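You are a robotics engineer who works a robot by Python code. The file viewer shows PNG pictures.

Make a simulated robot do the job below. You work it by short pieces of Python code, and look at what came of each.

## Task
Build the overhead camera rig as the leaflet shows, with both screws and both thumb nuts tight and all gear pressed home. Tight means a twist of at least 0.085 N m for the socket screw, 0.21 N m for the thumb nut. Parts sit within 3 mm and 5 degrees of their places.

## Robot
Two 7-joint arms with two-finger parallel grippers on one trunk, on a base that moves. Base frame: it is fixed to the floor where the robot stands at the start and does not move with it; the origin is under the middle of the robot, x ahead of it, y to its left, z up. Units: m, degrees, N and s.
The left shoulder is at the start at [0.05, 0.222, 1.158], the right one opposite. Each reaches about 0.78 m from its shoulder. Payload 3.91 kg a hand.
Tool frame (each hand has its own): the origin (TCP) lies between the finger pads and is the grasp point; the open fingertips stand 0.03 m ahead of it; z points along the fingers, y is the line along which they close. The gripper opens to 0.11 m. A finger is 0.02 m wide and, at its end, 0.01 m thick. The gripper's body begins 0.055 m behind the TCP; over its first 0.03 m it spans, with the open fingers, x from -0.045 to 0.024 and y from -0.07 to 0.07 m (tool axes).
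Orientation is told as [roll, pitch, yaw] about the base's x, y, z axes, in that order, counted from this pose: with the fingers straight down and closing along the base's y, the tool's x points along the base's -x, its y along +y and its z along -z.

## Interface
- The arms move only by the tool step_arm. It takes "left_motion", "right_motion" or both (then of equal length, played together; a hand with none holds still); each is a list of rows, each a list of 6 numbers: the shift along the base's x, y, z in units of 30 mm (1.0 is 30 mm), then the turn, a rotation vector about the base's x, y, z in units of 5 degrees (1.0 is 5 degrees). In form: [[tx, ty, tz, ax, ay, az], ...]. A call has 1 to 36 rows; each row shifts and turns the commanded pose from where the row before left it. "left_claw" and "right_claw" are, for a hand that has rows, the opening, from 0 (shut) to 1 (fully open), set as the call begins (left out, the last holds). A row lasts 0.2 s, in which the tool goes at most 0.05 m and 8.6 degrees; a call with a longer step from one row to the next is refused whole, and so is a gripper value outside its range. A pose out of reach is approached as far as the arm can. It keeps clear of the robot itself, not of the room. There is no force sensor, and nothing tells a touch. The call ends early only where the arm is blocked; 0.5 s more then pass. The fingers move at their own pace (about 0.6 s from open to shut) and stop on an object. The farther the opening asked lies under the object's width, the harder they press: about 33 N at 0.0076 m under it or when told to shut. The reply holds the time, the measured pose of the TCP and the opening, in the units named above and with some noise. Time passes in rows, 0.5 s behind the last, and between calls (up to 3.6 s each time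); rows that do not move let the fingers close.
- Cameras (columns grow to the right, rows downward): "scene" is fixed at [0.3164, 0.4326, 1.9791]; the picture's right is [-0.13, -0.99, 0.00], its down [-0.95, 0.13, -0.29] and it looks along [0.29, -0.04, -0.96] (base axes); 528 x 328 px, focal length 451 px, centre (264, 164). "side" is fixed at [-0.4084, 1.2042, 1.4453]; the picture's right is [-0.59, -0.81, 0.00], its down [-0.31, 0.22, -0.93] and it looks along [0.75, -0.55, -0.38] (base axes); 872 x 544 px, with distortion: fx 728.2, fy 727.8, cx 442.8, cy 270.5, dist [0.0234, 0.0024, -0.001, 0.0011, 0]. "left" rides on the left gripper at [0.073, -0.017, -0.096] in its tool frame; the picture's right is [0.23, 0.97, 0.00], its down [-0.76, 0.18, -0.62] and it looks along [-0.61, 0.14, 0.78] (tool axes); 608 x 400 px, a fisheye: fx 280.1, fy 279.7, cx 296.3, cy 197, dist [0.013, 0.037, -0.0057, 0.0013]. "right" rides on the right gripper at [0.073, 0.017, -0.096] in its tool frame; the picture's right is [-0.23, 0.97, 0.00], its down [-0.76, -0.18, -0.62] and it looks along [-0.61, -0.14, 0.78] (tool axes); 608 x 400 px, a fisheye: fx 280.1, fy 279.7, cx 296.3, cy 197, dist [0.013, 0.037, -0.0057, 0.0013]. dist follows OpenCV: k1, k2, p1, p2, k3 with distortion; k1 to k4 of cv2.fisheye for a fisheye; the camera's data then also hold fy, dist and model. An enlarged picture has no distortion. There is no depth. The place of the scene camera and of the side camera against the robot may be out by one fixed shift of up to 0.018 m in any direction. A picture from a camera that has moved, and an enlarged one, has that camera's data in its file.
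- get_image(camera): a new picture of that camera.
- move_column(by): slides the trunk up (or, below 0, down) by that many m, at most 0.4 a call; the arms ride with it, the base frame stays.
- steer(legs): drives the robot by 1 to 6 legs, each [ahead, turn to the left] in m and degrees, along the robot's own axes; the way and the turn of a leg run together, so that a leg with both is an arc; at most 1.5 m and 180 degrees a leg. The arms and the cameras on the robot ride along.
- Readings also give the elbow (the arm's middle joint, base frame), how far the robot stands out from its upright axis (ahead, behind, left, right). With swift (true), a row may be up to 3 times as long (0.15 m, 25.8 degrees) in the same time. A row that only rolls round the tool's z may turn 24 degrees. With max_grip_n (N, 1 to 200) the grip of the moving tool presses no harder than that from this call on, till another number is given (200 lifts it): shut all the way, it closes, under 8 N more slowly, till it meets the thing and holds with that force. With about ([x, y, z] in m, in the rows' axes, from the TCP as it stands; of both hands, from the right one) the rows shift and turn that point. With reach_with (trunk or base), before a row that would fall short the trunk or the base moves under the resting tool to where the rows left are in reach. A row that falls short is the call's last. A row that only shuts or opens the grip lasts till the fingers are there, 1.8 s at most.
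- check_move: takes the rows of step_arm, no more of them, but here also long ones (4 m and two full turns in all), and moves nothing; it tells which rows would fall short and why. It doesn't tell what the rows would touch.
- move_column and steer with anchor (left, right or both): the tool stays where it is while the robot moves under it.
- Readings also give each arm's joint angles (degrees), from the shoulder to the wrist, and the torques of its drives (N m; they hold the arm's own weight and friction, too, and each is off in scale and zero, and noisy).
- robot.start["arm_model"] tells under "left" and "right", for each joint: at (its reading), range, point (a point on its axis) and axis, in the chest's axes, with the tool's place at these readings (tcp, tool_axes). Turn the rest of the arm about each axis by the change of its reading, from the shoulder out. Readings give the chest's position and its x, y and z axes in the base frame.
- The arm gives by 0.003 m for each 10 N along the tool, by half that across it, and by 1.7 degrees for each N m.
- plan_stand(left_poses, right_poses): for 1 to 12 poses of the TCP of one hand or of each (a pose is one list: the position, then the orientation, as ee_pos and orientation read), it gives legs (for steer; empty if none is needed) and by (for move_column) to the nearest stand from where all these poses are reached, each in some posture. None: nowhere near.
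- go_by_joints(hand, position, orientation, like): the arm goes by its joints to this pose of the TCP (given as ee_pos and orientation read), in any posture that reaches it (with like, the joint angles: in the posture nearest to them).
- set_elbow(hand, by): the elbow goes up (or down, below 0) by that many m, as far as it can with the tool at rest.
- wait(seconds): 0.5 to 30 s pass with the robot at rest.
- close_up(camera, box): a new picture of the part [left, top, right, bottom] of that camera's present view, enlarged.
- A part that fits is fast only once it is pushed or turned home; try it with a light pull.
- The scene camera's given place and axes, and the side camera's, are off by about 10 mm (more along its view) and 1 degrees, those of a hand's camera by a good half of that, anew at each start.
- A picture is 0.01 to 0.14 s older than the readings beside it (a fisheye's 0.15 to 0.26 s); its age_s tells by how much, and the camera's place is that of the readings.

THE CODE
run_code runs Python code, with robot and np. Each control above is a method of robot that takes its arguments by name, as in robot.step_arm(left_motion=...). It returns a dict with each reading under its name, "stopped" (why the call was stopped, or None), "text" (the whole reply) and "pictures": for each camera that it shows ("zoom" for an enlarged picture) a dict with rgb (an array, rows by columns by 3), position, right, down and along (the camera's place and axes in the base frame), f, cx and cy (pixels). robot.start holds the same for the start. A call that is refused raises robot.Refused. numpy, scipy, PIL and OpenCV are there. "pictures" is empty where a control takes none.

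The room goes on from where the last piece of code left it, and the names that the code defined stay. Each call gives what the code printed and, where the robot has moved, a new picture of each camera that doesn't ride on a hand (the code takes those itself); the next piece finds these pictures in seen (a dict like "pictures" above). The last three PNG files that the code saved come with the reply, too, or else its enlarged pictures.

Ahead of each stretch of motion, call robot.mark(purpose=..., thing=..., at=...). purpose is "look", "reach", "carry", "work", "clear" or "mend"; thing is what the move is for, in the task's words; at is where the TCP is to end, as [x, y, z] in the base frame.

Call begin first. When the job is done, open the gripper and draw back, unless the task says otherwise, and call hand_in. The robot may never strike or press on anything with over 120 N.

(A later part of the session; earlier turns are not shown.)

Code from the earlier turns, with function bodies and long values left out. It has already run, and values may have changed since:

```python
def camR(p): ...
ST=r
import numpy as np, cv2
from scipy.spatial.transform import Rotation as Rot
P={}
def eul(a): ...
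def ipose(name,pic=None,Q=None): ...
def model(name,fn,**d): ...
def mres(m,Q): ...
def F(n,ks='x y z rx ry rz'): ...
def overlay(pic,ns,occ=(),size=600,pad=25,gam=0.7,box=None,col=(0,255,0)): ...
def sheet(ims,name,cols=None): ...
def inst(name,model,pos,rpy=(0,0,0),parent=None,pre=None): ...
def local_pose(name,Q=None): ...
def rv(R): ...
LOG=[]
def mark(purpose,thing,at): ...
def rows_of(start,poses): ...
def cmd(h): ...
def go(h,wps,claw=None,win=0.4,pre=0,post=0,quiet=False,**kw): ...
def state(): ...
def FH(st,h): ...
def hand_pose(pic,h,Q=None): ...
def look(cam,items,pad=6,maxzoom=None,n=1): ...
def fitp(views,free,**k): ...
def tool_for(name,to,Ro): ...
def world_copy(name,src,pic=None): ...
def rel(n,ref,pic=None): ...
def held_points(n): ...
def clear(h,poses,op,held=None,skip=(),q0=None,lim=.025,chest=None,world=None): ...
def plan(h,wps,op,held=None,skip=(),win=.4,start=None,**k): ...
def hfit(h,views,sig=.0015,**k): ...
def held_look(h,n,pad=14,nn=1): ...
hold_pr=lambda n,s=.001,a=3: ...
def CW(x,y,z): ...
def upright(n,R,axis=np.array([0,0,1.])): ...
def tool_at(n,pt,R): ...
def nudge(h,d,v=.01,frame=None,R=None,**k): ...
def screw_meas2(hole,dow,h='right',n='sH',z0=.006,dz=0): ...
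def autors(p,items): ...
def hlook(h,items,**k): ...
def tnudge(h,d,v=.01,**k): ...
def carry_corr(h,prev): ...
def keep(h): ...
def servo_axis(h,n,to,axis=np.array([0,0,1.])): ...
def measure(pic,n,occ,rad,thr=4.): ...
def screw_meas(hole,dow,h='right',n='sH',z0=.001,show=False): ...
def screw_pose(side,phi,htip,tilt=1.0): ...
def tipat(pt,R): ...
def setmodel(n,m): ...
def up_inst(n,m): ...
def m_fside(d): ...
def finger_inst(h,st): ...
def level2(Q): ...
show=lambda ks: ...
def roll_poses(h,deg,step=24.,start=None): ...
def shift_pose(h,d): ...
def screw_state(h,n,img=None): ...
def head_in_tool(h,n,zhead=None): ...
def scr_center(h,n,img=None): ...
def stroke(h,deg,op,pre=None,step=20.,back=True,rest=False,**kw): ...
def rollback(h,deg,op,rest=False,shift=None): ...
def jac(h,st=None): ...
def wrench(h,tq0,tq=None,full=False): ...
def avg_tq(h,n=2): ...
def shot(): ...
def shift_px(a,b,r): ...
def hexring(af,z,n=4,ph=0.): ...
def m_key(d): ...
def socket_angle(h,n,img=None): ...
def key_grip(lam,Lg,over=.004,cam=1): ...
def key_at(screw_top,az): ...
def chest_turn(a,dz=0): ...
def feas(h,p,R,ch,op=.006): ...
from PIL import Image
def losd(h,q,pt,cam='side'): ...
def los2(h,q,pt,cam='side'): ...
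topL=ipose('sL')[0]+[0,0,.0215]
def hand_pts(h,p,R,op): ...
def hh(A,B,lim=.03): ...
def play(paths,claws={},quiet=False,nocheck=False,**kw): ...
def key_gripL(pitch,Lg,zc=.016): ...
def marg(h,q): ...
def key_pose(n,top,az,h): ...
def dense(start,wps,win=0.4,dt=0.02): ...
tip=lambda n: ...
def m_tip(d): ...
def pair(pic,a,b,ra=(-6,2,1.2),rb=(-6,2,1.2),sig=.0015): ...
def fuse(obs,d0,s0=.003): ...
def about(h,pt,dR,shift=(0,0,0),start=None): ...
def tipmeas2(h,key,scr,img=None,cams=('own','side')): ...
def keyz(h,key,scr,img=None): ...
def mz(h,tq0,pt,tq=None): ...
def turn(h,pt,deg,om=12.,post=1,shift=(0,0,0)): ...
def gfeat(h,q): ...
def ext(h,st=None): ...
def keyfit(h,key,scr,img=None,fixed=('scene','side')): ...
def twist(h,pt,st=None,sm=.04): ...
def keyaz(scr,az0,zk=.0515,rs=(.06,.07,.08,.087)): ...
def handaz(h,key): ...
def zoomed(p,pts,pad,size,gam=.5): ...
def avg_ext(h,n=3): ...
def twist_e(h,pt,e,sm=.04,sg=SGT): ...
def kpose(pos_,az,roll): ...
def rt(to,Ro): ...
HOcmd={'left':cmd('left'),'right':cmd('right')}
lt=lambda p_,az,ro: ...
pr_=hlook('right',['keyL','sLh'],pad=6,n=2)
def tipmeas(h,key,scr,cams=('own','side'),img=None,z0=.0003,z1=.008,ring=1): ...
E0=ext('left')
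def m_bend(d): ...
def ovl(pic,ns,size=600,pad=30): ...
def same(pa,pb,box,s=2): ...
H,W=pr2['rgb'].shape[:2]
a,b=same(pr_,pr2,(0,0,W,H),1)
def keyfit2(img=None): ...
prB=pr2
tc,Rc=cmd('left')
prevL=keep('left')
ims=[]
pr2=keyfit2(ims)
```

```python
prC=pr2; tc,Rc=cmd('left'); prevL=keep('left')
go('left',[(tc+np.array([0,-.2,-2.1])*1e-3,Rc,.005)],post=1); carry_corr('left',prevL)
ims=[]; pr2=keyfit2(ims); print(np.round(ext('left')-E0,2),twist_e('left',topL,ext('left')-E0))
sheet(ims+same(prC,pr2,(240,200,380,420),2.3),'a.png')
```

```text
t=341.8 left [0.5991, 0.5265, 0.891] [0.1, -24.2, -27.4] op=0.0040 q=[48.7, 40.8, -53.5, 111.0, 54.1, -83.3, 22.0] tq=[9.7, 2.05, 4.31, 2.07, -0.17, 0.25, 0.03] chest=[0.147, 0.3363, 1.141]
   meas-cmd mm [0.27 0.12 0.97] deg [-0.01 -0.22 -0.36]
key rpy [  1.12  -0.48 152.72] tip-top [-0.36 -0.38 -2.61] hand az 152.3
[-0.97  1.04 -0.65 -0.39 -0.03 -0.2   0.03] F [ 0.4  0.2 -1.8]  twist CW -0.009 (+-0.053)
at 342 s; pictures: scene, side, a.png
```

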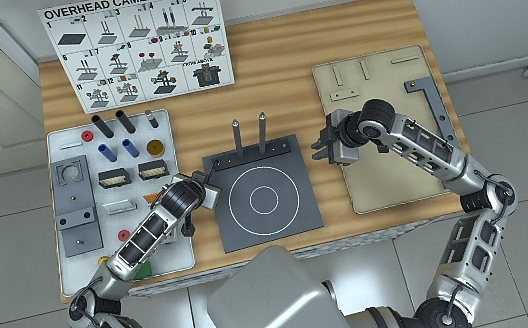

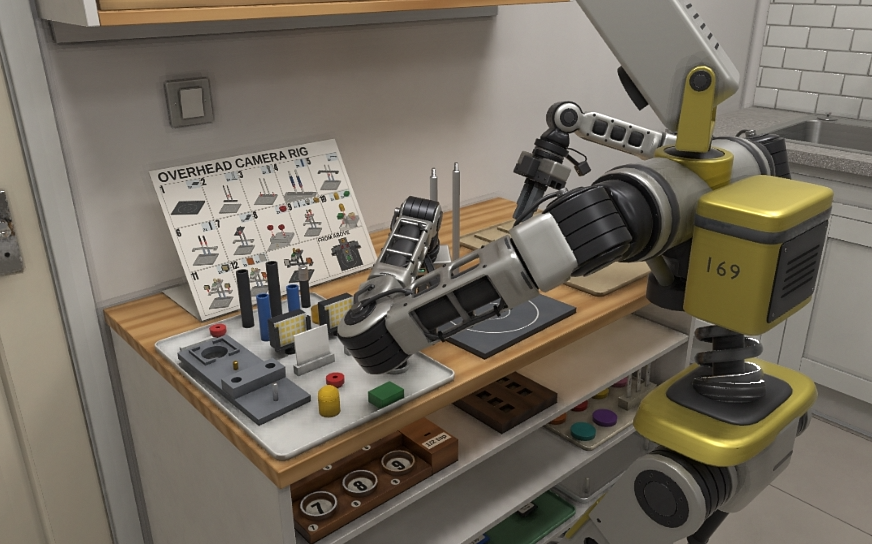

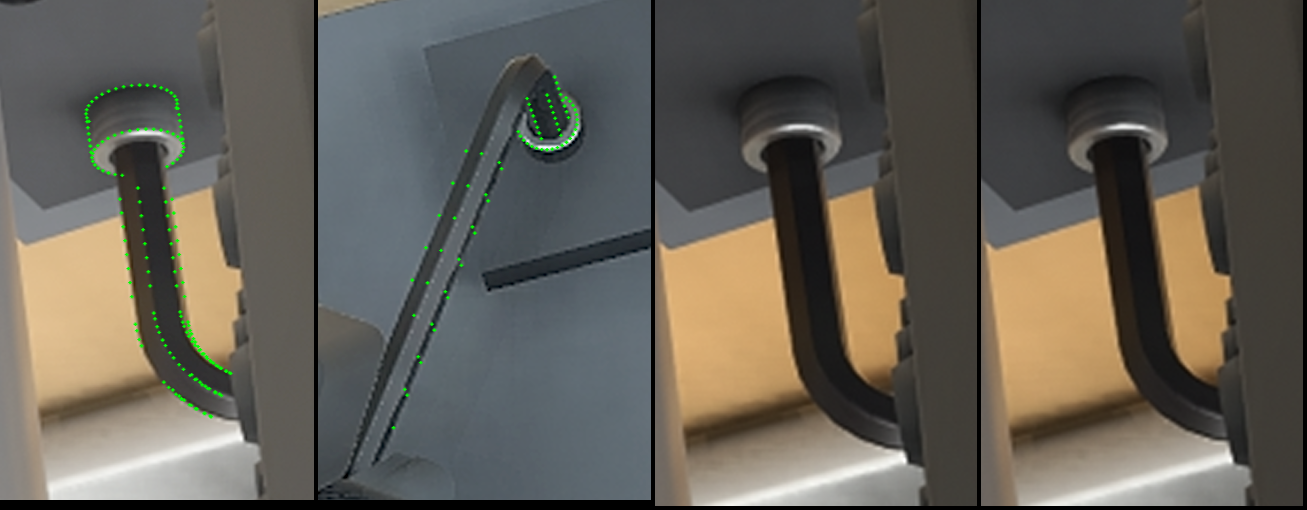

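```python
def refit_g():
    for h in('left','right'):
        Qs=np.array([l[h+'_joint angles'] for l in LOG]); Ts=np.array([l[h+'_joint torques'] for l in LOG]); keep_=[0]
        for i in range(1,len(Qs)):
            if np.abs(Qs[i]-Qs[keep_[-1]]).max()>1.5: keep_.append(i)
        Y=np.array([gfeat(h,q) for q in Qs[keep_]]); A=np.concatenate([np.c_[y,np.eye(7)] for y in Y]); b=Ts[keep_].ravel(); sg=np.tile([.7,.7,.5,.4,.15,.15,.05],len(Y)); w=np.ones(len(b))
        for it in range(10):
            x=np.linalg.solve((A*(w/sg**2)[:,None]).T@A+np.diag([1/9.]*28+[1/.2**2]*4+[1/.1**2]*3),(A*(w/sg**2)[:,None]).T@b); r=b-A@x; w=1/(1+(r/sg/(6 if it<5 else 2.5))**2)
        globals()['GM'+h]=x; print(h,len(keep_),np.round(np.median(np.abs(r.reshape(-1,7)),0),3))
pv=tip('kk'); st=cmd('left'); ps_=[about('left',pv,eul((0,0,-x)),start=st) for x in np.arange(4,92,4.)]
print(robot.check_move(left_motion=rows_of(st,ps_))['text']); clear('left',ps_,.0045,held='keyL',skip=('sL',))
prevL=keep('left'); turn('left',pv,-50,25,shift=(0,0,-.0004)); carry_corr('left',prevL)
refit_g(); print(np.round(ext('left'),2),twist('left',topL))
ims=[]; pr2=keyfit2(ims); sheet(ims,'a.png')
```

```text
every row is in reach
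22 rows; ik err 0.0000; q min [  49.   14.  -60.   31.   57.  -97. -107.] max [ 75.  43. -53. 109.  84. -79.  16.] end [  75.   14.  -60.   31.   83.  -97. -107.] elbow [0.449 0.649 1.074]
   near: held-col 1.0@0, held-plate 11.4@0, held-room 25.0@0
t=344.3 left [0.652, 0.5666, 0.892] [-0.3, -24.2, -76.7] op=0.0040 q=[58.4, 36.5, -53.1, 79.4, 80.9, -85.2, -50.5] tq=[12.75, 1.13, 4.59, 1.57, 0.06, 0.59, -0.11] chest=[0.1467, 0.3363, 1.141]
   meas-cmd mm [-0.39 -1.22  2.37] deg [-0.26  0.22  0.18]
left 49 [0.429 0.344 0.175 0.202 0.08  0.084 0.029]
right 83 [0.32  0.423 0.237 0.256 0.095 0.113 0.034]
[-1.26 -0.16 -0.51 -1.03  0.03  0.16  0.02] F [ 1.  -1.1 -2.1]  twist CW 0.013 (+-0.055)
key rpy [  0.75  -0.32 102.88] tip-top [-0.2  -0.2  -3.26] hand az 102.7
at 344 s; pictures: scene, side, a.png
```

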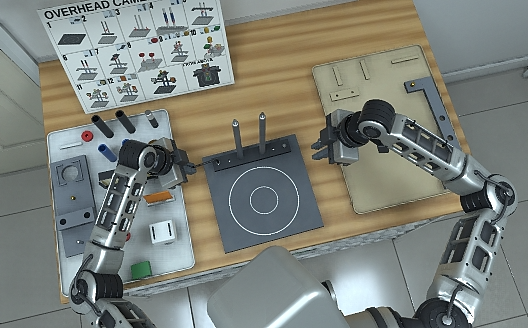

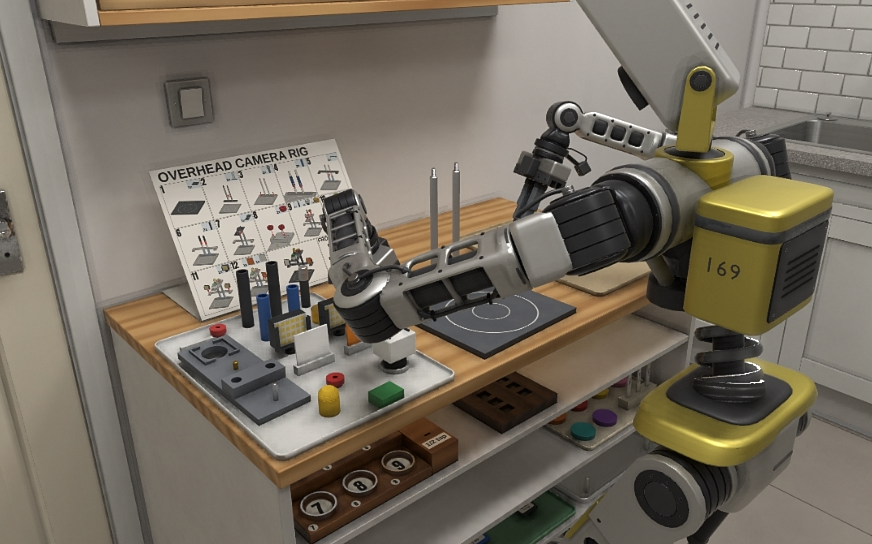

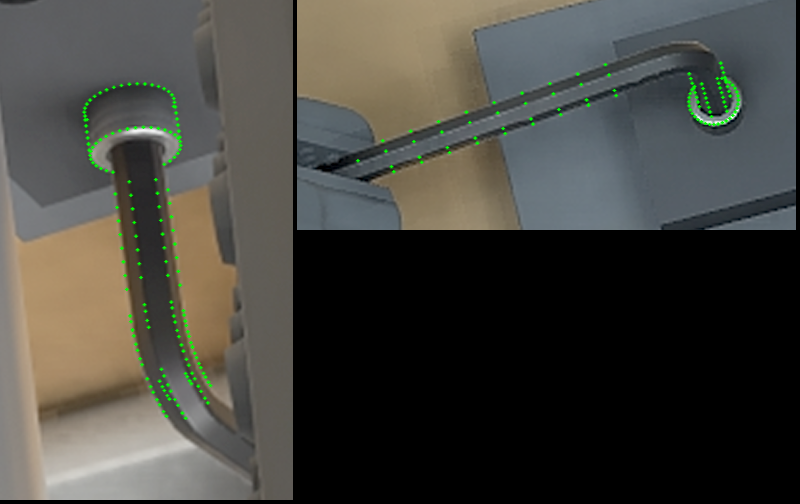

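```python
pv=tip('kk'); st=cmd('left'); ps_=[about('left',pv,eul((0,0,-x)),start=st) for x in np.arange(4,60,4.)]
print(robot.check_move(left_motion=rows_of(st,ps_))['text']); clear('left',ps_,.0045,held='keyL',skip=('sL',))
prevL=keep('left'); turn('left',pv,-34,20); carry_corr('left',prevL)
print(np.round(ext('left'),2),twist('left',topL))
ims=[]; pr2=keyfit2(ims); sheet(ims,'a.png')
```

```text
left hand would fall short: row 12, 13, 14 (row 12: the arm is stretched; short by 0.006 m and 4.0 degrees; no clear posture reaches the last pose from here; it does with the base 0.1 m ahead and 0.0 to the left; it does with the tool turned by [22.0, -20.0, 0.0] degrees about the base axes; with reach_with the robot looks for a place from which the rows are in reach)
14 rows; ik err 0.0230; q min [  60.    0.  -64.    6.   80. -100. -133.] max [ 82.  35. -54.  75.  84. -86. -56.] end [  82.    0.  -64.    6.   80. -100. -133.] elbow [0.467 0.58  1.107]
   near: held-col 0.6@0, held-plate 11.0@0, held-room 24.6@0
t=346.4 left [0.6979, 0.5648, 0.8917] [-0.4, -24.3, -111.0] op=0.0040 q=[71.9, 17.8, -57.8, 39.5, 82.8, -97.2, -99.3] tq=[16.76, 2.7, 3.01, 2.0, -0.33, 0.46, -0.14] chest=[0.1476, 0.3367, 1.143]
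   meas-cmd mm [-1.27  0.09  2.07] deg [-0.15  0.45 -0.16]
[-0.33  2.79 -0.13 -0.92 -0.51 -0.12 -0.01] F [0.  3.2 0.4]  twist CW -0.063 (+-0.054)
key rpy [ 1.05 -0.95 69.94] tip-top [-0.33  0.17 -2.09] hand az 68.6
at 346 s; pictures: scene, side, a.png
```

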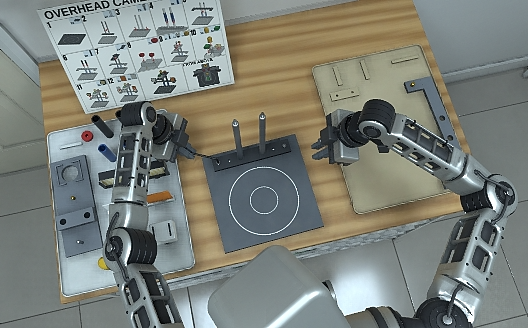

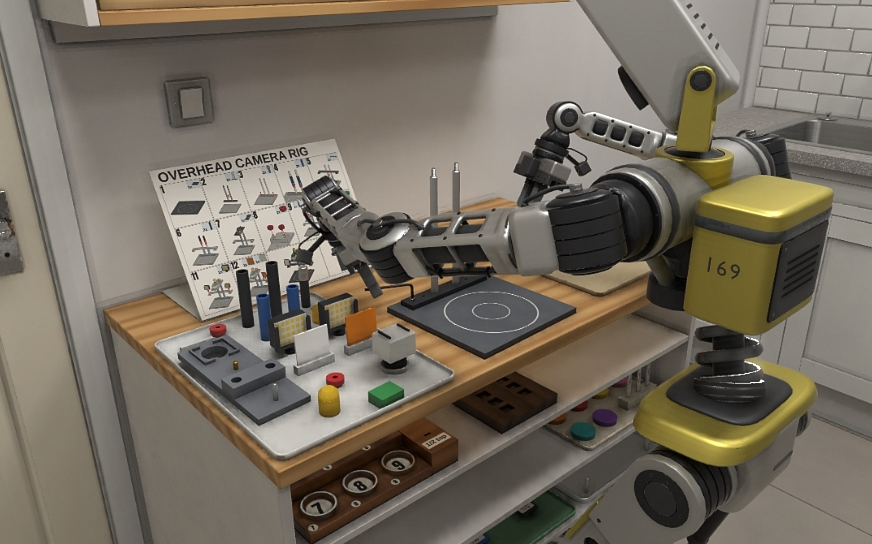

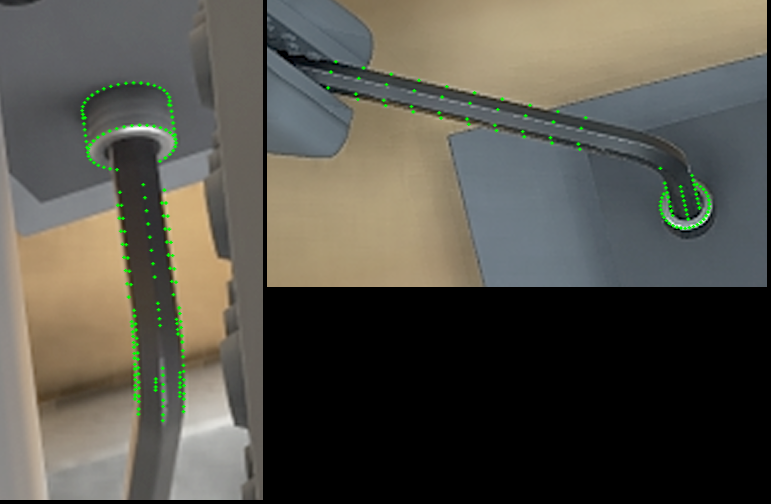

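```python
def keyfit3(img=None):
    S=state(); P['bend:amax']=90
    pd_=look('side',['kk','sL'],n=3); ps=look('scene',['kk','sL'],n=3); prk=hold_pr('kk',.0002,1.5)
    fitp([(pd_,['kk','bd']),(ps,['kk'])],F('kk')+FH(S,'left'),rads=(3,2,1.5),prior=prk,verbose=False,occ=('sL',))
    print('key rpy',np.round(Rot.from_matrix(ipose('kk')[1]).as_euler('xyz',degrees=True),2),'tip-top',np.round((tip('kk')-topL)*1000-[0,0,.5],2),'hand az %.1f'%handaz('left','keyL'))
    if img is not None: img+=[overlay(pd_,['kk','sL','bd'],size=800,pad=20)]
ims=[]; keyfit3(ims); print(screw_state('left','sL',ims)); sheet(ims,'a.png')
e1=avg_ext('left'); print(twist_e('left',topL,e1))
print(np.round(jac('left').T@np.array([0,0,0,0,0,-.1]),3))
```

```text
key rpy [ 0.68  0.17 70.28] tip-top [ 0.16  0.14 -1.  ] hand az 68.6
-5.406887529629034
[[-0.33  2.79 -0.13 -0.92 -0.51 -0.12 -0.01]
 [-0.11  2.65  0.08 -1.08 -0.53 -0.3  -0.06]
 [-0.1   2.49 -0.09 -1.34 -0.54 -0.33 -0.05]
 [ 0.14  2.39  0.05 -1.27 -0.56 -0.36 -0.06]]
F [-0.4  3.7  0.9]  twist CW -0.059 (+-0.054)
[ 0.    -0.095 -0.03   0.085  0.004 -0.041 -0.091]
at 348 s; pictures: scene, side, a.png
```

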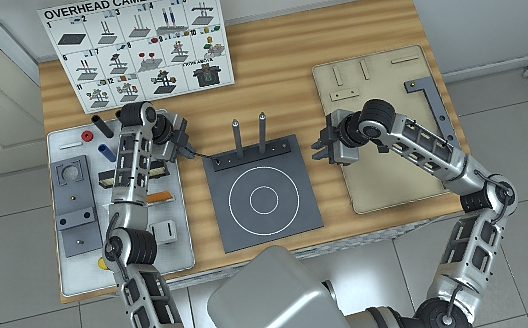

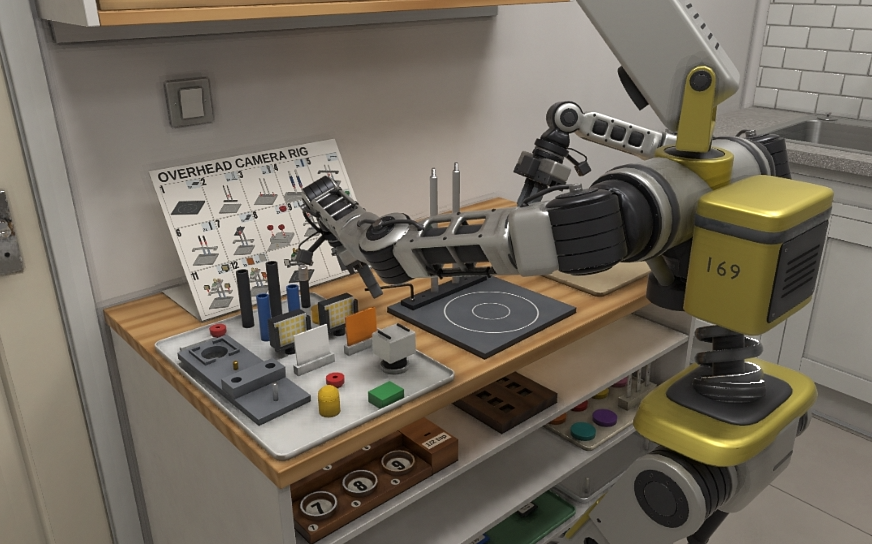

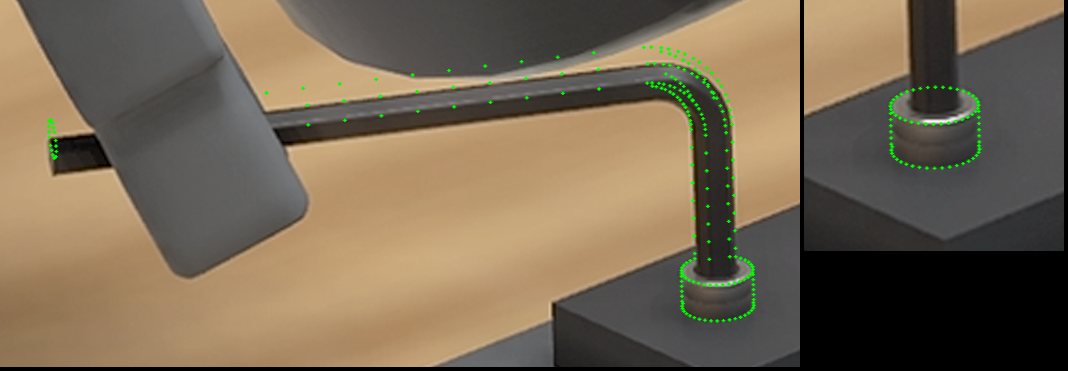

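```python
pdA=look('side',['kk','sL'],n=3); psA=look('scene',['kk','sL'],n=3); azA=keyaz('sL',70,rs=(.03,.04,.05))
st=cmd('left'); pv=tip('kk'); prevL=keep('left'); play({'left':[about('left',pv,eul((0,0,x)),start=st) for x in(3,6,6.5,5.5,4.5,4.5)]}); carry_corr('left',prevL)
e0=avg_ext('left'); print(twist_e('left',topL,e0)); print('difference',np.round(e1-e0,2),twist_e('left',topL,e1-e0))
print(azA,keyaz('sL',73,rs=(.03,.04,.05)),handaz('left','keyL'))
Image.new('RGB',(8,8)).save('a.png')
```

```text
t=349.2 left [0.6936, 0.5652, 0.8909] [-0.3, -24.5, -106.5] op=0.0040 q=[69.6, 20.9, -56.5, 45.8, 83.0, -96.0, -92.7] tq=[15.29, 1.53, 2.86, 1.82, -0.4, 0.22, -0.04] chest=[0.1475, 0.337, 1.143]
   meas-cmd mm [ 0.44 -1.51  1.27] deg [-0.4   0.4  -0.12]
[[-1.44  1.43 -0.69 -1.14 -0.57 -0.35  0.09]
 [-1.51  1.86 -0.73 -1.09 -0.57 -0.36  0.11]
 [-1.46  1.71 -0.48 -1.34 -0.56 -0.37  0.13]
 [-1.32  1.65 -0.63 -1.15 -0.58 -0.36  0.1 ]]
F [-1.4  2.2 -1.5]  twist CW -0.239 (+-0.054)
difference [ 1.34  0.92  0.61  0.03  0.03  0.08 -0.15] F [1.  1.5 2.3]  twist CW 0.194 (+-0.054)
[68.3 68.8 68.9] [72.  72.5 72.7] 73.08716427200872
at 351 s; pictures: scene, side, a.png
```

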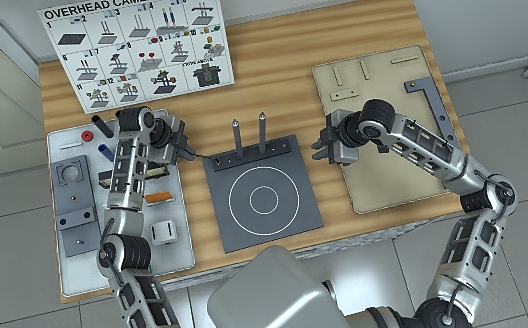

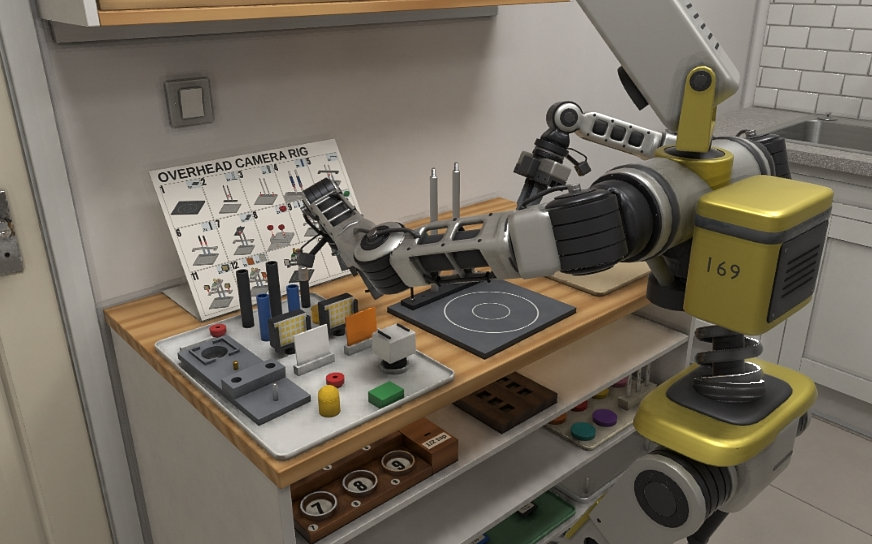

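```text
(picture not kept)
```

```python
pv=tip('kk'); prevL=keep('left'); turn('left',pv,-12.5,16); carry_corr('left',prevL)
e1=avg_ext('left',2); azA=keyaz('sL',61,rs=(.03,.04,.05)); print(azA,handaz('left','keyL'))
st=cmd('left'); pv=tip('kk'); prevL=keep('left'); play({'left':[about('left',pv,eul((0,0,x)),start=st) for x in(3,6,6.5,5.5,4.5,4.5)]}); carry_corr('left',prevL)
e0=avg_ext('left',2); print('difference',np.round(e1-e0,2),twist_e('left',topL,e1-e0)); print(keyaz('sL',65,rs=(.03,.04,.05)),handaz('left','keyL'))
Image.new('RGB',(8,8)).save('a.png')
```

```text
t=351.8 left [0.708, 0.5598, 0.8897] [-0.4, -24.5, -118.4] op=0.0040 q=[77.0, 9.0, -59.2, 21.0, 80.8, -98.6, -114.7] tq=[15.97, 1.08, 1.39, 2.12, -0.25, 0.63, -0.15] chest=[0.1474, 0.3366, 1.143]
   meas-cmd mm [-1.38 -0.18  0.07] deg [-0.26  0.56  0.44]
[[-1.72  1.48 -0.27 -0.78 -0.48  0.02 -0.02]
 [-1.35  1.27 -0.4  -0.96 -0.57 -0.13 -0.01]
 [-1.27  1.28 -0.44 -0.78 -0.56 -0.13 -0.02]]
[60.7 61.  61.1] 61.02635937169141
t=354.3 left [0.7034, 0.5616, 0.8896] [0.2, -24.5, -114.7] op=0.0040 q=[73.3, 14.8, -57.5, 33.4, 81.5, -97.9, -105.6] tq=[15.99, 1.49, 1.61, 1.55, -0.58, -0.06, -0.12] chest=[0.1474, 0.3371, 1.143]
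   meas-cmd mm [-0.31 -1.16 -0.03] deg [-0.53  0.04 -0.12]
[[-1.34  1.71 -1.05 -1.46 -0.79 -0.66  0.01]
 [-1.85  2.03 -0.69 -1.14 -0.65 -0.66  0.05]
 [-1.56  1.66 -0.65 -1.17 -0.63 -0.64  0.06]]
difference [ 0.14 -0.45  0.43  0.41  0.15  0.57 -0.06] F [ 2.3 -1.2 -0.3]  twist CW 0.214 (+-0.054)
[65.7 65.9 65.7] 65.13815074994257
at 355 s; pictures: scene, side, a.png
```

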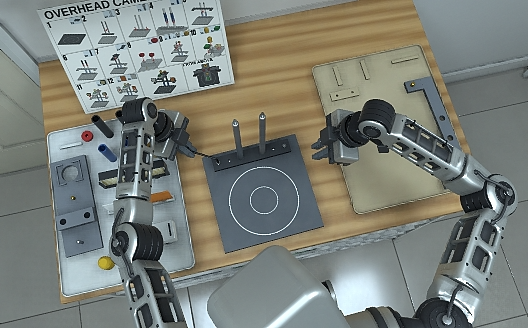

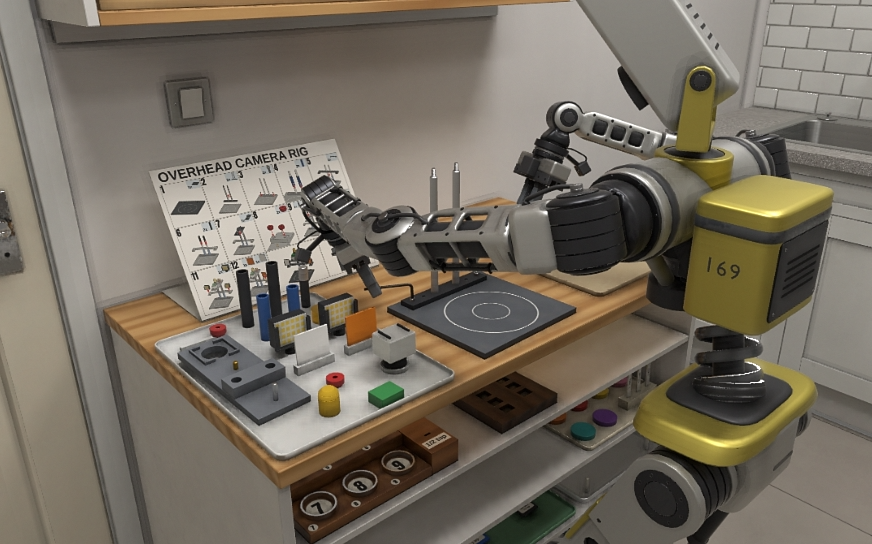

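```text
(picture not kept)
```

```python
eL1,eL0=e1.copy(),e0.copy()
tc,Rc=cmd('left'); prevL=keep('left'); mark('carry','hex key',HOcmd['left'][0])
go('left',[(tc+[0,0,.011],Rc,.03)],post=1); carry_corr('left',prevL)
ef=avg_ext('left',2); print('loaded-free',np.round(eL1-ef,2),twist_e('left',topL,eL1-ef)); print('eased-free',np.round(eL0-ef,2),twist_e('left',topL,eL0-ef))
ps=look('scene',['sLh'],n=6); pd_=look('side',['sL'],n=4); pr2=hlook('right',['sL'],pad=5,n=4)
ims=[zoomed(ps,['sLh'],10,400,.8),zoomed(pd_,['sL'],25,400),zoomed(pr2,['sL'],25,400)]; print(screw_state('left','sL'),screw_state('left','sR'))
sheet(ims,'a.png')
```

```text
t=356.3 left [0.7035, 0.5634, 0.9022] [0.0, -24.0, -114.7] op=0.0040 q=[74.3, 15.0, -57.3, 34.4, 81.3, -99.0, -104.5] tq=[16.8, -0.26, 2.94, 2.61, 0.49, -0.13, -0.07] chest=[0.149, 0.3369, 1.1427]
   meas-cmd mm [-0.21  0.64  1.57] deg [ 0.   0.  -0.2]
[[-0.58 -0.04  0.2  -0.39  0.29 -0.73  0.06]
 [-1.36 -0.31  0.02 -0.28  0.24 -0.7   0.07]
 [-0.86 -0.05  0.04 -0.27  0.25 -0.7   0.08]]
loaded-free [-0.52  1.48 -0.46 -0.52 -0.79  0.63 -0.09] F [ 2.7  1.7 -2.3]  twist CW 0.184 (+-0.052)
eased-free [-0.65  1.93 -0.89 -0.94 -0.95  0.06 -0.03] F [ 0.5  3.  -1.9]  twist CW -0.014 (+-0.052)
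-5.462969880429158 -5.505143848237304
at 357 s; pictures: scene, side, a.png
```

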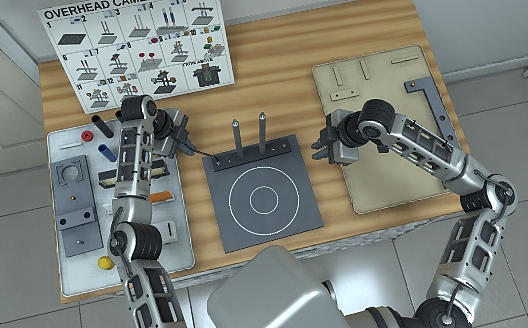

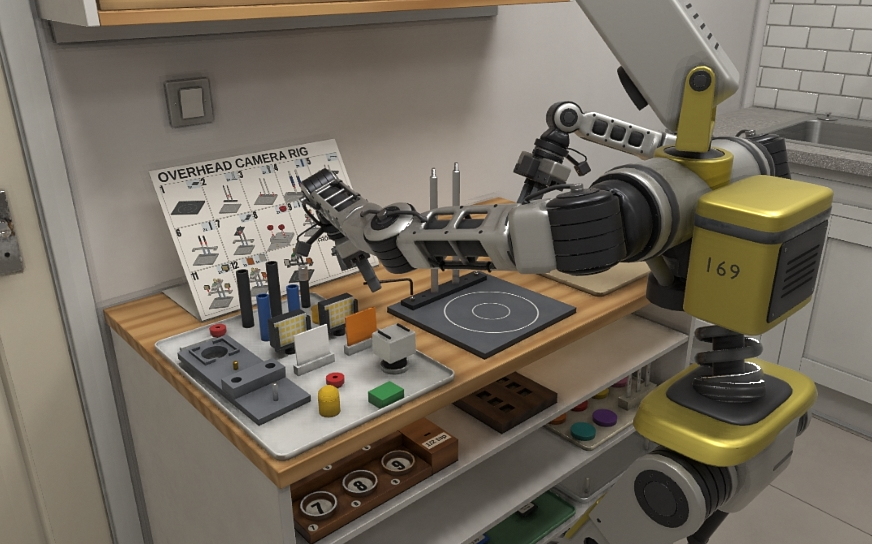

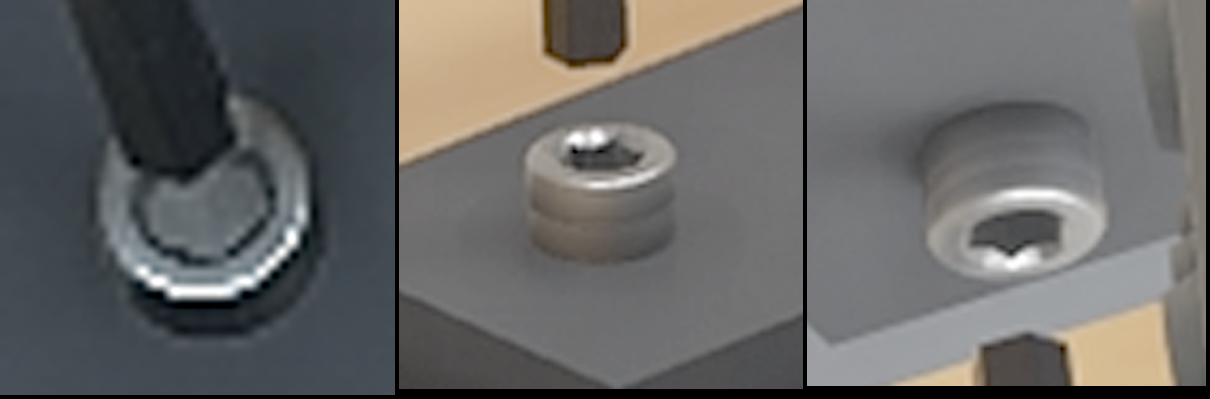

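```python
lt=lambda p_,az,ro:tool_for('keyL',*kpose(p_,az,ro))
tc,Rc=cmd('left')
wL=[(tc+[-.012,0,.02],Rc,.1),lt([.625,.45,.93],85,-28)+(.15,41),lt([.625,.31,.95],98,-60)+(.15,41),HOcmd['left']+(.12,41)]
plan('left',wL,.004,held='keyL',skip=('sL',))
tR,RRc=HOcmd['right']; wR=[(tR-RRc[:,2]*.028,RRc,.1,30)]
pL=dense(cmd('left'),wL); pR=dense(cmd('right'),wR); n=len(pL)+1; pL+=pL[-1:]; pR=pR+pR[-1:]*(n-len(pR))
print(robot.check_move(left_motion=rows_of(cmd('left'),pL),right_motion=rows_of(cmd('right'),pR))['text'])
# clearance of the left hand and key to the waiting right hand
hp=held_points('keyL'); m=[]
for (a,Ra),(b,Rb) in zip(pL,pR):
    A=hand_pts('left',a,Ra,.004); A['key']=np.c_[hp[:,:3]@Ra.T+a,hp[:,3]]; o=hh({k:v[::3] for k,v in A.items()},{k:v[::3] for k,v in hand_pts('right',b,Rb,.014).items()},.04); m.append((float(o[0][0]),)+o[0][1:] if o else None)
print(m)
Image.new('RGB',(8,8)).save('a.png')
```

```text
16 rows; ik err 0.0000; q min [  40.    8.  -69.   37.  -19. -100. -103.] max [ 74.  44. -48. 125.  83. -68. -20.] end [ 40.   8. -69. 111. -19. -76. -20.] elbow [0.365 0.607 0.918]
   near: held-col 15.9@0
every row is in reach
[None, None, None, None, None, None, None, None, None, None, None, (39.3, 'key', 'finger'), (27.6, 'key', 'finger'), (22.1, 'key', 'finger'), (20.1, 'key', 'finger'), (20.1, 'key', 'finger'), (20.1, 'key', 'finger')]
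at 357 s; pictures: scene, side, a.png
```

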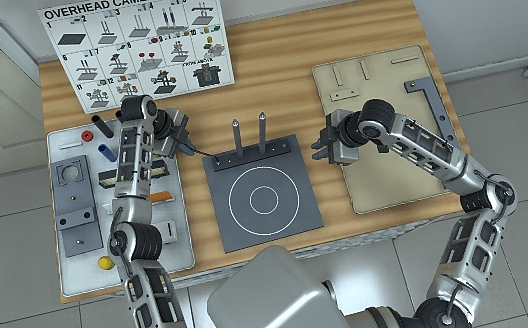

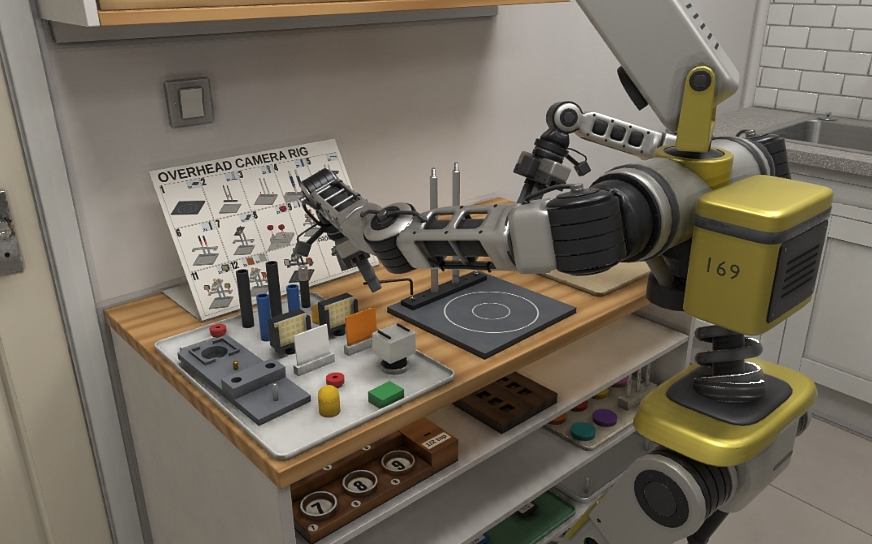

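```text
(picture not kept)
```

```python
play({'left':pL,'right':pR},{'right':.012}); print(ST['left_elbow'])
S=state(); P['bend:amax']=90; inst('bd','bend',(0,0,0),parent='keyL')
pr_=hlook('right',['keyL'],pad=14,n=2); ps=look('scene',['keyL'],n=2)
fitp([(pr_,['keyL','bd'])],FH(S,'left')[:3],rads=(-8,3),prior={k:(0,.0015) for k in FH(S,'left')[:3]},verbose=False)
fitp([(pr_,['keyL','bd']),(ps,['keyL'])],F('keyL')+FH(S,'left')+FH(S,'right'),rads=(4,3,2),prior=hold_pr('keyL',.0003,1.5))
tg,Rg=key_grip(27,.036,.0036,cam=-1)
t,R=hand_pose(None,'right'); tk_,Rk_=ipose('keyL'); tl,Rl=tk_+Rk_@tg,Rk_@Rg
print('needed move in tool',np.round((tl-t)@R*1000,2),np.round(np.degrees(rv(R.T@Rl)),2))
sheet([overlay(pr_,['keyL','bd'],size=600),overlay(ps,['keyL'],size=500)],'a.png')
```

```text
t=361.0 left [0.6158, 0.3082, 0.9594] [71.4, -10.4, -98.6] op=0.0040 q=[40.7, 8.2, -69.9, 111.0, -18.3, -76.1, -18.9] tq=[9.48, -3.48, 3.55, 3.99, -0.8, 0.56, -0.01] chest=[0.1491, 0.3369, 1.1425]
   meas-cmd mm [ 0.28 -1.1   1.03] deg [-0.02 -0.14 -0.13]
t=361.0 right [0.6349, 0.2693, 1.0076] [-6.7, -0.1, 104.8] op=0.0118 q=[83.1, 31.8, -70.5, 96.7, 80.3, -102.3, -36.3] tq=[12.75, 0.65, 5.46, 0.25, -0.07, 0.0, -0.01] chest=[0.1491, 0.3369, 1.1425]
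   meas-cmd mm [0.38 0.51 0.66] deg [-0.07  0.12  0.18]
[0.3698, 0.6059, 0.9218]
keyL.x=-66.91(0.28) keyL.y=0.63(0.29) keyL.z=47.02(0.28) keyL.rx=-0.35(0.73) keyL.ry=-1.57(0.43) keyL.rz=-1.99(0.50) h222left.x=-1.03(0.39) h222left.y=0.67(0.33) h222left.z=-0.30(0.61) h222left.rx=-0.00(0.10) h222left.ry=0.00(0.10) h222left.rz=-0.02(0.10) h222right.x=1.26(0.26) h222right.y=0.84(0.35) h222right.z=0.24(0.64) h222right.rx=0.03(0.10) h222right.ry=-0.02(0.10) h222right.rz=0.01(0.10)
   right/keyL n=42/53 mad=0.54 right/bd n=45/81 mad=1.24 scene/keyL n=14/25 mad=0.33
needed move in tool [-0.    1.53 27.36] [-1.27  4.87  1.03]
at 361 s; pictures: scene, side, a.png
```

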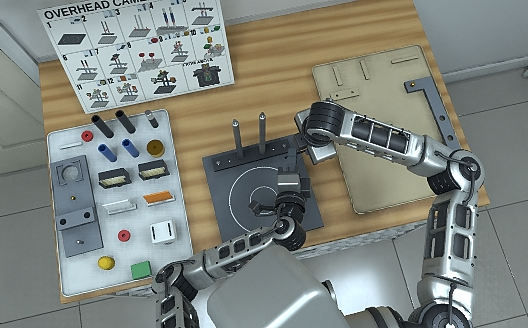

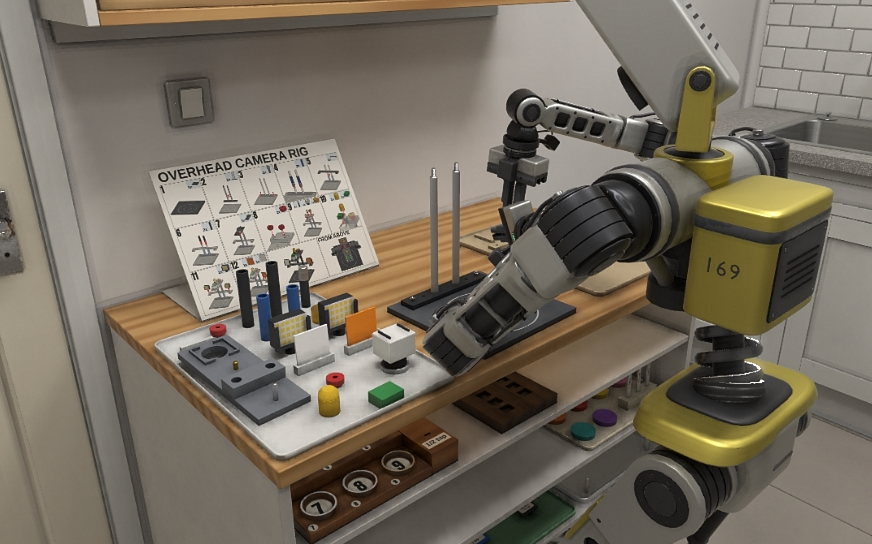

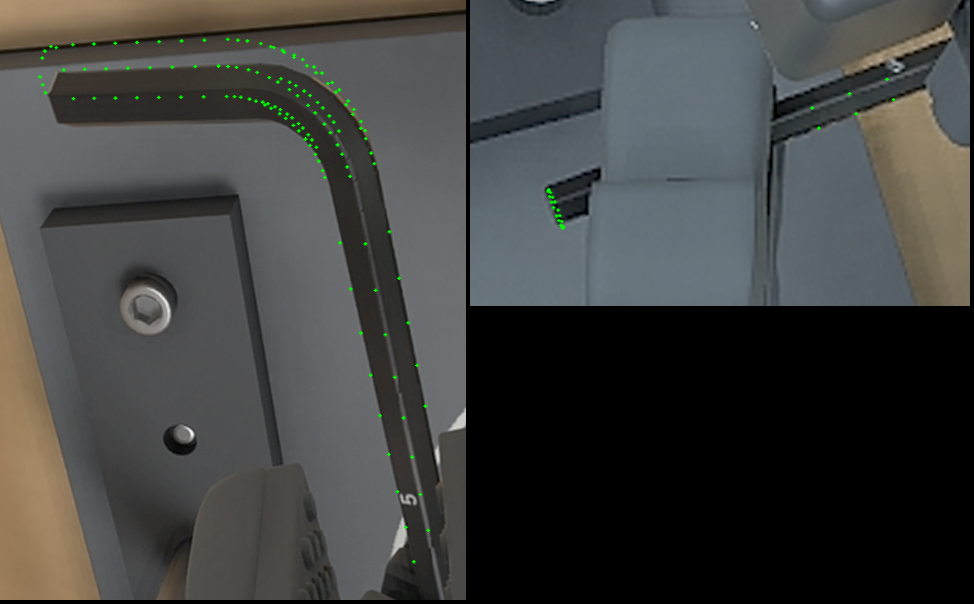

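```python
def multifit(views,free,inits,rads=(4,3,2),prior=None,**k):
    base={n:P[n] for n in free}; best=None
    for ini in inits:
        P.update(base)
        for n,v in ini.items(): P[n]+=v
        ms=fitp(views,free,rads=rads,prior=prior or {},verbose=False,**k)
        sc=sum(np.exp(-.5*(mres(m,P)/.6)**2).sum() for m in ms)
        if best is None or sc>best[0]: best=(sc,{n:P[n] for n in free},ini,sum(len(m['idx']) for m in ms))
    P.update(best[1]); print('best score %.0f of %d'%(best[0],best[3]),best[2])
P.update({'keyL.x':-.06701,'keyL.y':.00073,'keyL.z':.0472,'keyL.rx':.3,'keyL.ry':-.3,'keyL.rz':.26})
for k in FH(S,'left')+FH(S,'right'): P[k]=0.
fy=FH(S,'right')[1]; fx=FH(S,'right')[0]
multifit([(pr_,['keyL','bd']),(ps,['keyL'])],F('keyL')+FH(S,'left')+FH(S,'right'),[{fy:a,fx:b} for a in(-.003,-.0015,0,.0015) for b in(0,.0015)],prior={**hold_pr('keyL',.0003,1.),**{k:(0,.0012) for k in FH(S,'right')[:3]}})
print({k:round(P[k],4) for k in F('keyL')+FH(S,'left')[:3]+FH(S,'right')[:3]})
t,R=hand_pose(None,'right'); tk_,Rk_=ipose('keyL'); tl,Rl=tk_+Rk_@tg,Rk_@Rg
print('needed move in tool',np.round((tl-t)@R*1000,2),np.round(np.degrees(rv(R.T@Rl)),2))
sheet([overlay(pr_,['keyL','bd'],size=600),overlay(ps,['keyL'],size=500)],'a.png')
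```

```text
best score 58 of 159 {'h222right.y': -0.0015, 'h222right.x': 0.0015}
{'keyL.x': np.float64(-0.0668), 'keyL.y': np.float64(0.0006), 'keyL.z': np.float64(0.047), 'keyL.rx': np.float64(-0.201), 'keyL.ry': np.float64(-0.3938), 'keyL.rz': np.float64(-0.1628), 'h222left.x': np.float64(-0.0011), 'h222left.y': np.float64(0.0011), 'h222left.z': np.float64(-0.0006), 'h222right.x': np.float64(-0.0008), 'h222right.y': np.float64(-0.0009), 'h222right.z': np.float64(0.0004)}
needed move in tool [-0.85 -0.49 26.77] [-0.64  2.74  0.79]
at 361 s; pictures: a.png
```

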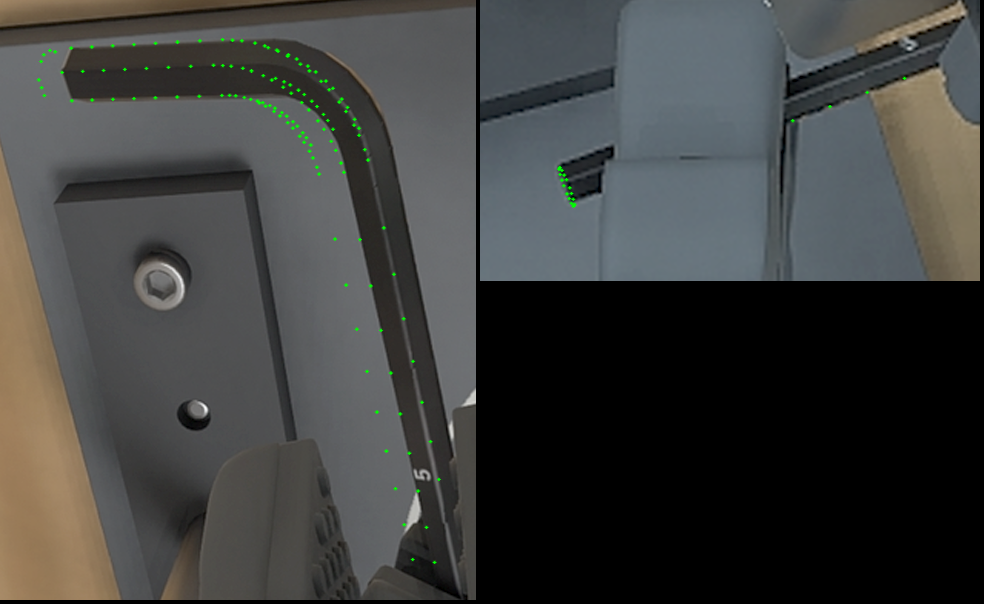

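```python
P.update({'keyL.x':-.06701,'keyL.y':.00073,'keyL.z':.0472,'keyL.rx':.3,'keyL.ry':-.3,'keyL.rz':.26})
for k in FH(S,'left')+FH(S,'right'): P[k]=0.
multifit([(pr_,['keyL','bd']),(ps,['keyL'])],F('keyL')+FH(S,'left')+FH(S,'right'),[{fy:a,fx:b} for a in(-.003,-.0015,0) for b in(.0025,.004)],rads=(2.5,2,1.5),prior={**hold_pr('keyL',.0003,1.5),**{k:(0,.002) for k in FH(S,'right')[:3]}})
print({k:round(float(P[k]),4) for k in F('keyL')+FH(S,'left')[:3]+FH(S,'right')[:3]})
t,R=hand_pose(None,'right'); tk_,Rk_=ipose('keyL'); tl,Rl=tk_+Rk_@tg,Rk_@Rg
print('needed move in tool',np.round((tl-t)@R*1000,2),np.round(np.degrees(rv(R.T@Rl)),2))
sheet([overlay(pr_,['keyL','bd'],size=600),overlay(ps,['keyL'],size=500)],'a.png')
```

```text
best score 86 of 168 {'h222right.y': -0.003, 'h222right.x': 0.004}
{'keyL.x': -0.067, 'keyL.y': 0.0007, 'keyL.z': 0.0473, 'keyL.rx': -0.069, 'keyL.ry': 0.3602, 'keyL.rz': 2.4853, 'h222left.x': 0.0003, 'h222left.y': -0.0, 'h222left.z': -0.0, 'h222right.x': 0.0035, 'h222right.y': -0.0018, 'h222right.z': 0.0022}
needed move in tool [ 0.02  2.47 25.97] [0.34 0.2  1.2 ]
at 361 s; pictures: a.png
```

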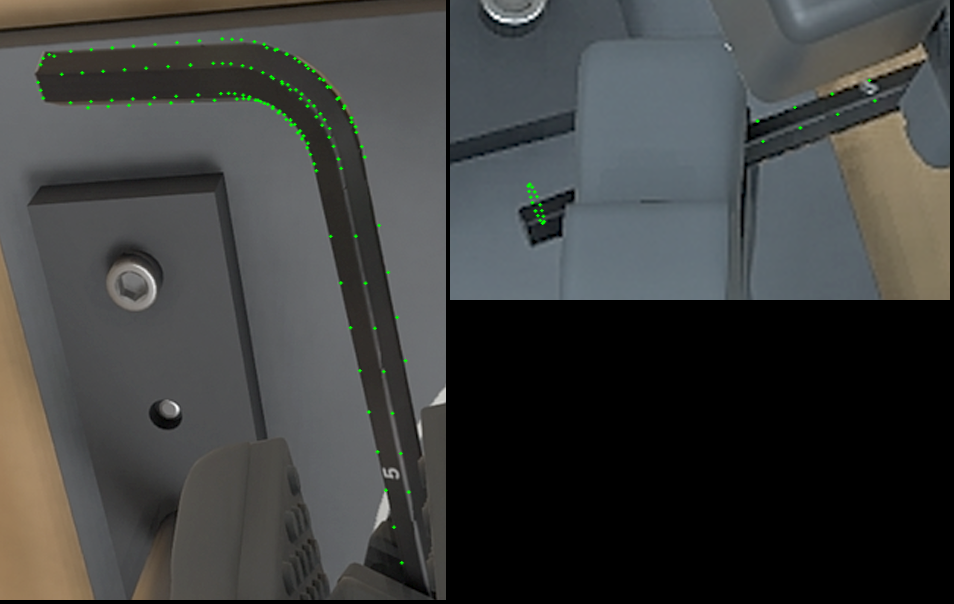

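```python
dd=np.array([P[k] for k in FH(S,'right')[:3]]); world_copy('kk','keyL'); inst('bd','bend',(0,0,0),parent='kk')
for i,k in enumerate('xyz'): P['kk.'+k]-=dd[i]
for k in FH(S,'right'): P[k]=0.
pl_=hlook('left',['keyL'],pad=20,n=2)
multifit([(pr_,['kk','bd']),(ps,['kk'])],F('kk')+FH(S,'right'),[{},{'kk.z':.002,'kk.y':-.001},{'kk.z':-.002,'kk.y':.001}],rads=(3,2,1.5),prior=hold_pr('kk',.003,3))
t,R=hand_pose(None,'right'); tk_,Rk_=ipose('kk'); tl,Rl=tk_+Rk_@tg,Rk_@Rg
print('needed move in tool',np.round((tl-t)@R*1000,2),np.round(np.degrees(rv(R.T@Rl)),2),rel('kk','keyL'))
sheet([overlay(pr_,['kk','bd'],size=600),overlay(ps,['kk'],size=500),overlay(pl_,['keyL'],size=400)],'a.png')
```

```text
best score 94 of 166 {}
needed move in tool [-0.2   2.6  26.66] [0.77 0.31 1.26] (array([2.2818, 3.1335, 1.1994]), array([-0.438 ,  0.0942,  0.0607]))
at 361 s; pictures: a.png
```

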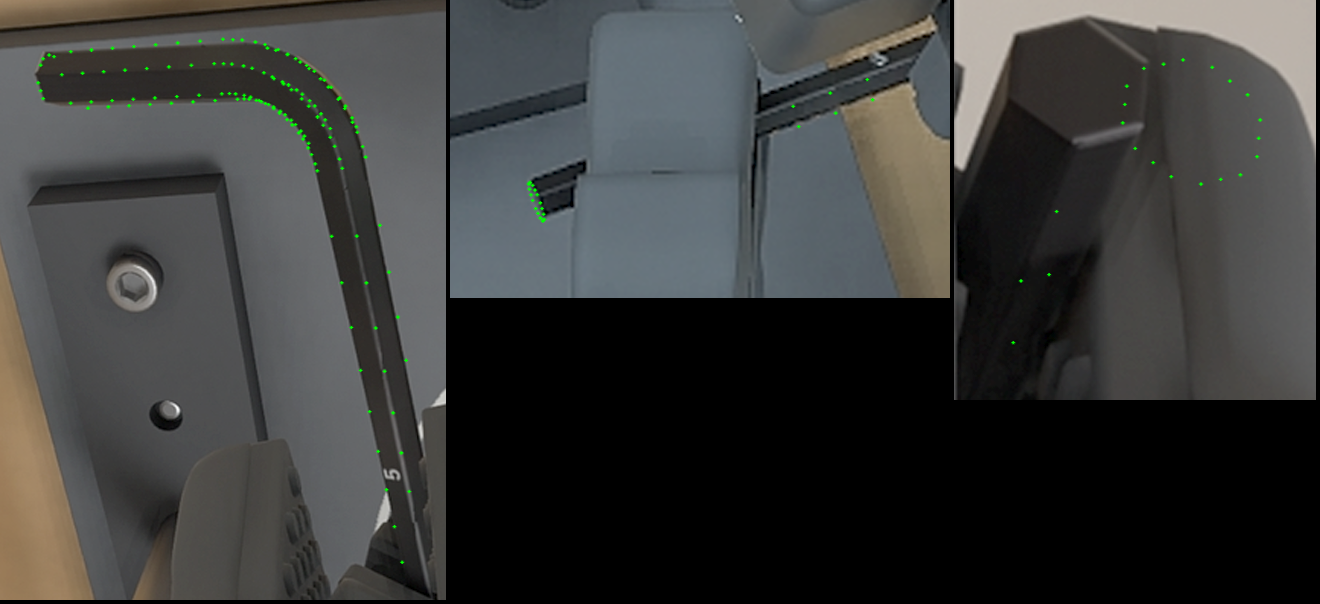

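```python
P.update({'keyL.x':-.06701,'keyL.y':.00073,'keyL.z':.0472,'keyL.rx':.3,'keyL.ry':-.3,'keyL.rz':.26}); inst('bd','bend',(0,0,0),parent='keyL')
for k in FH(S,'left')+FH(S,'right'): P[k]=0.
pl_=hlook('left',['keyL'],pad=20,n=2); lx,ly,lz=FH(S,'left')[:3]
multifit([(pr_,['keyL','bd']),(ps,['keyL']),(pl_,['keyL'])],F('keyL')+FH(S,'left')+FH(S,'right'),[{lx:-.001,ly:.001,fy:a,fx:b} for a in(-.002,-.001,0) for b in(.001,.002,.003)],rads=(2.5,2,1.5),prior={**hold_pr('keyL',.0003,.7),**{k:(0,.002) for k in FH(S,'right')[:3]+FH(S,'left')[:3]}})
print({k:round(float(P[k]),4) for k in F('keyL')+FH(S,'left')[:3]+FH(S,'right')[:3]})
t,R=hand_pose(None,'right'); tk_,Rk_=ipose('keyL'); tl,Rl=tk_+Rk_@tg,Rk_@Rg
print('needed move in tool',np.round((tl-t)@R*1000,2),np.round(np.degrees(rv(R.T@Rl)),2))
sheet([overlay(pr_,['keyL','bd'],size=600),overlay(ps,['keyL'],size=500),overlay(pl_,['keyL'],size=400)],'a.png')
```

```text
best score 85 of 179 {'h222left.x': -0.001, 'h222left.y': 0.001, 'h222right.y': -0.002, 'h222right.x': 0.003}
{'keyL.x': -0.0671, 'keyL.y': 0.0005, 'keyL.z': 0.0471, 'keyL.rx': -0.5531, 'keyL.ry': -0.3447, 'keyL.rz': 0.4782, 'h222left.x': -0.0013, 'h222left.y': 0.0014, 'h222left.z': -0.0011, 'h222right.x': 0.0016, 'h222right.y': -0.0008, 'h222right.z': 0.0011}
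needed move in tool [-1.24  2.35 27.48] [-0.03  2.3   0.96]
at 361 s; pictures: a.png
```

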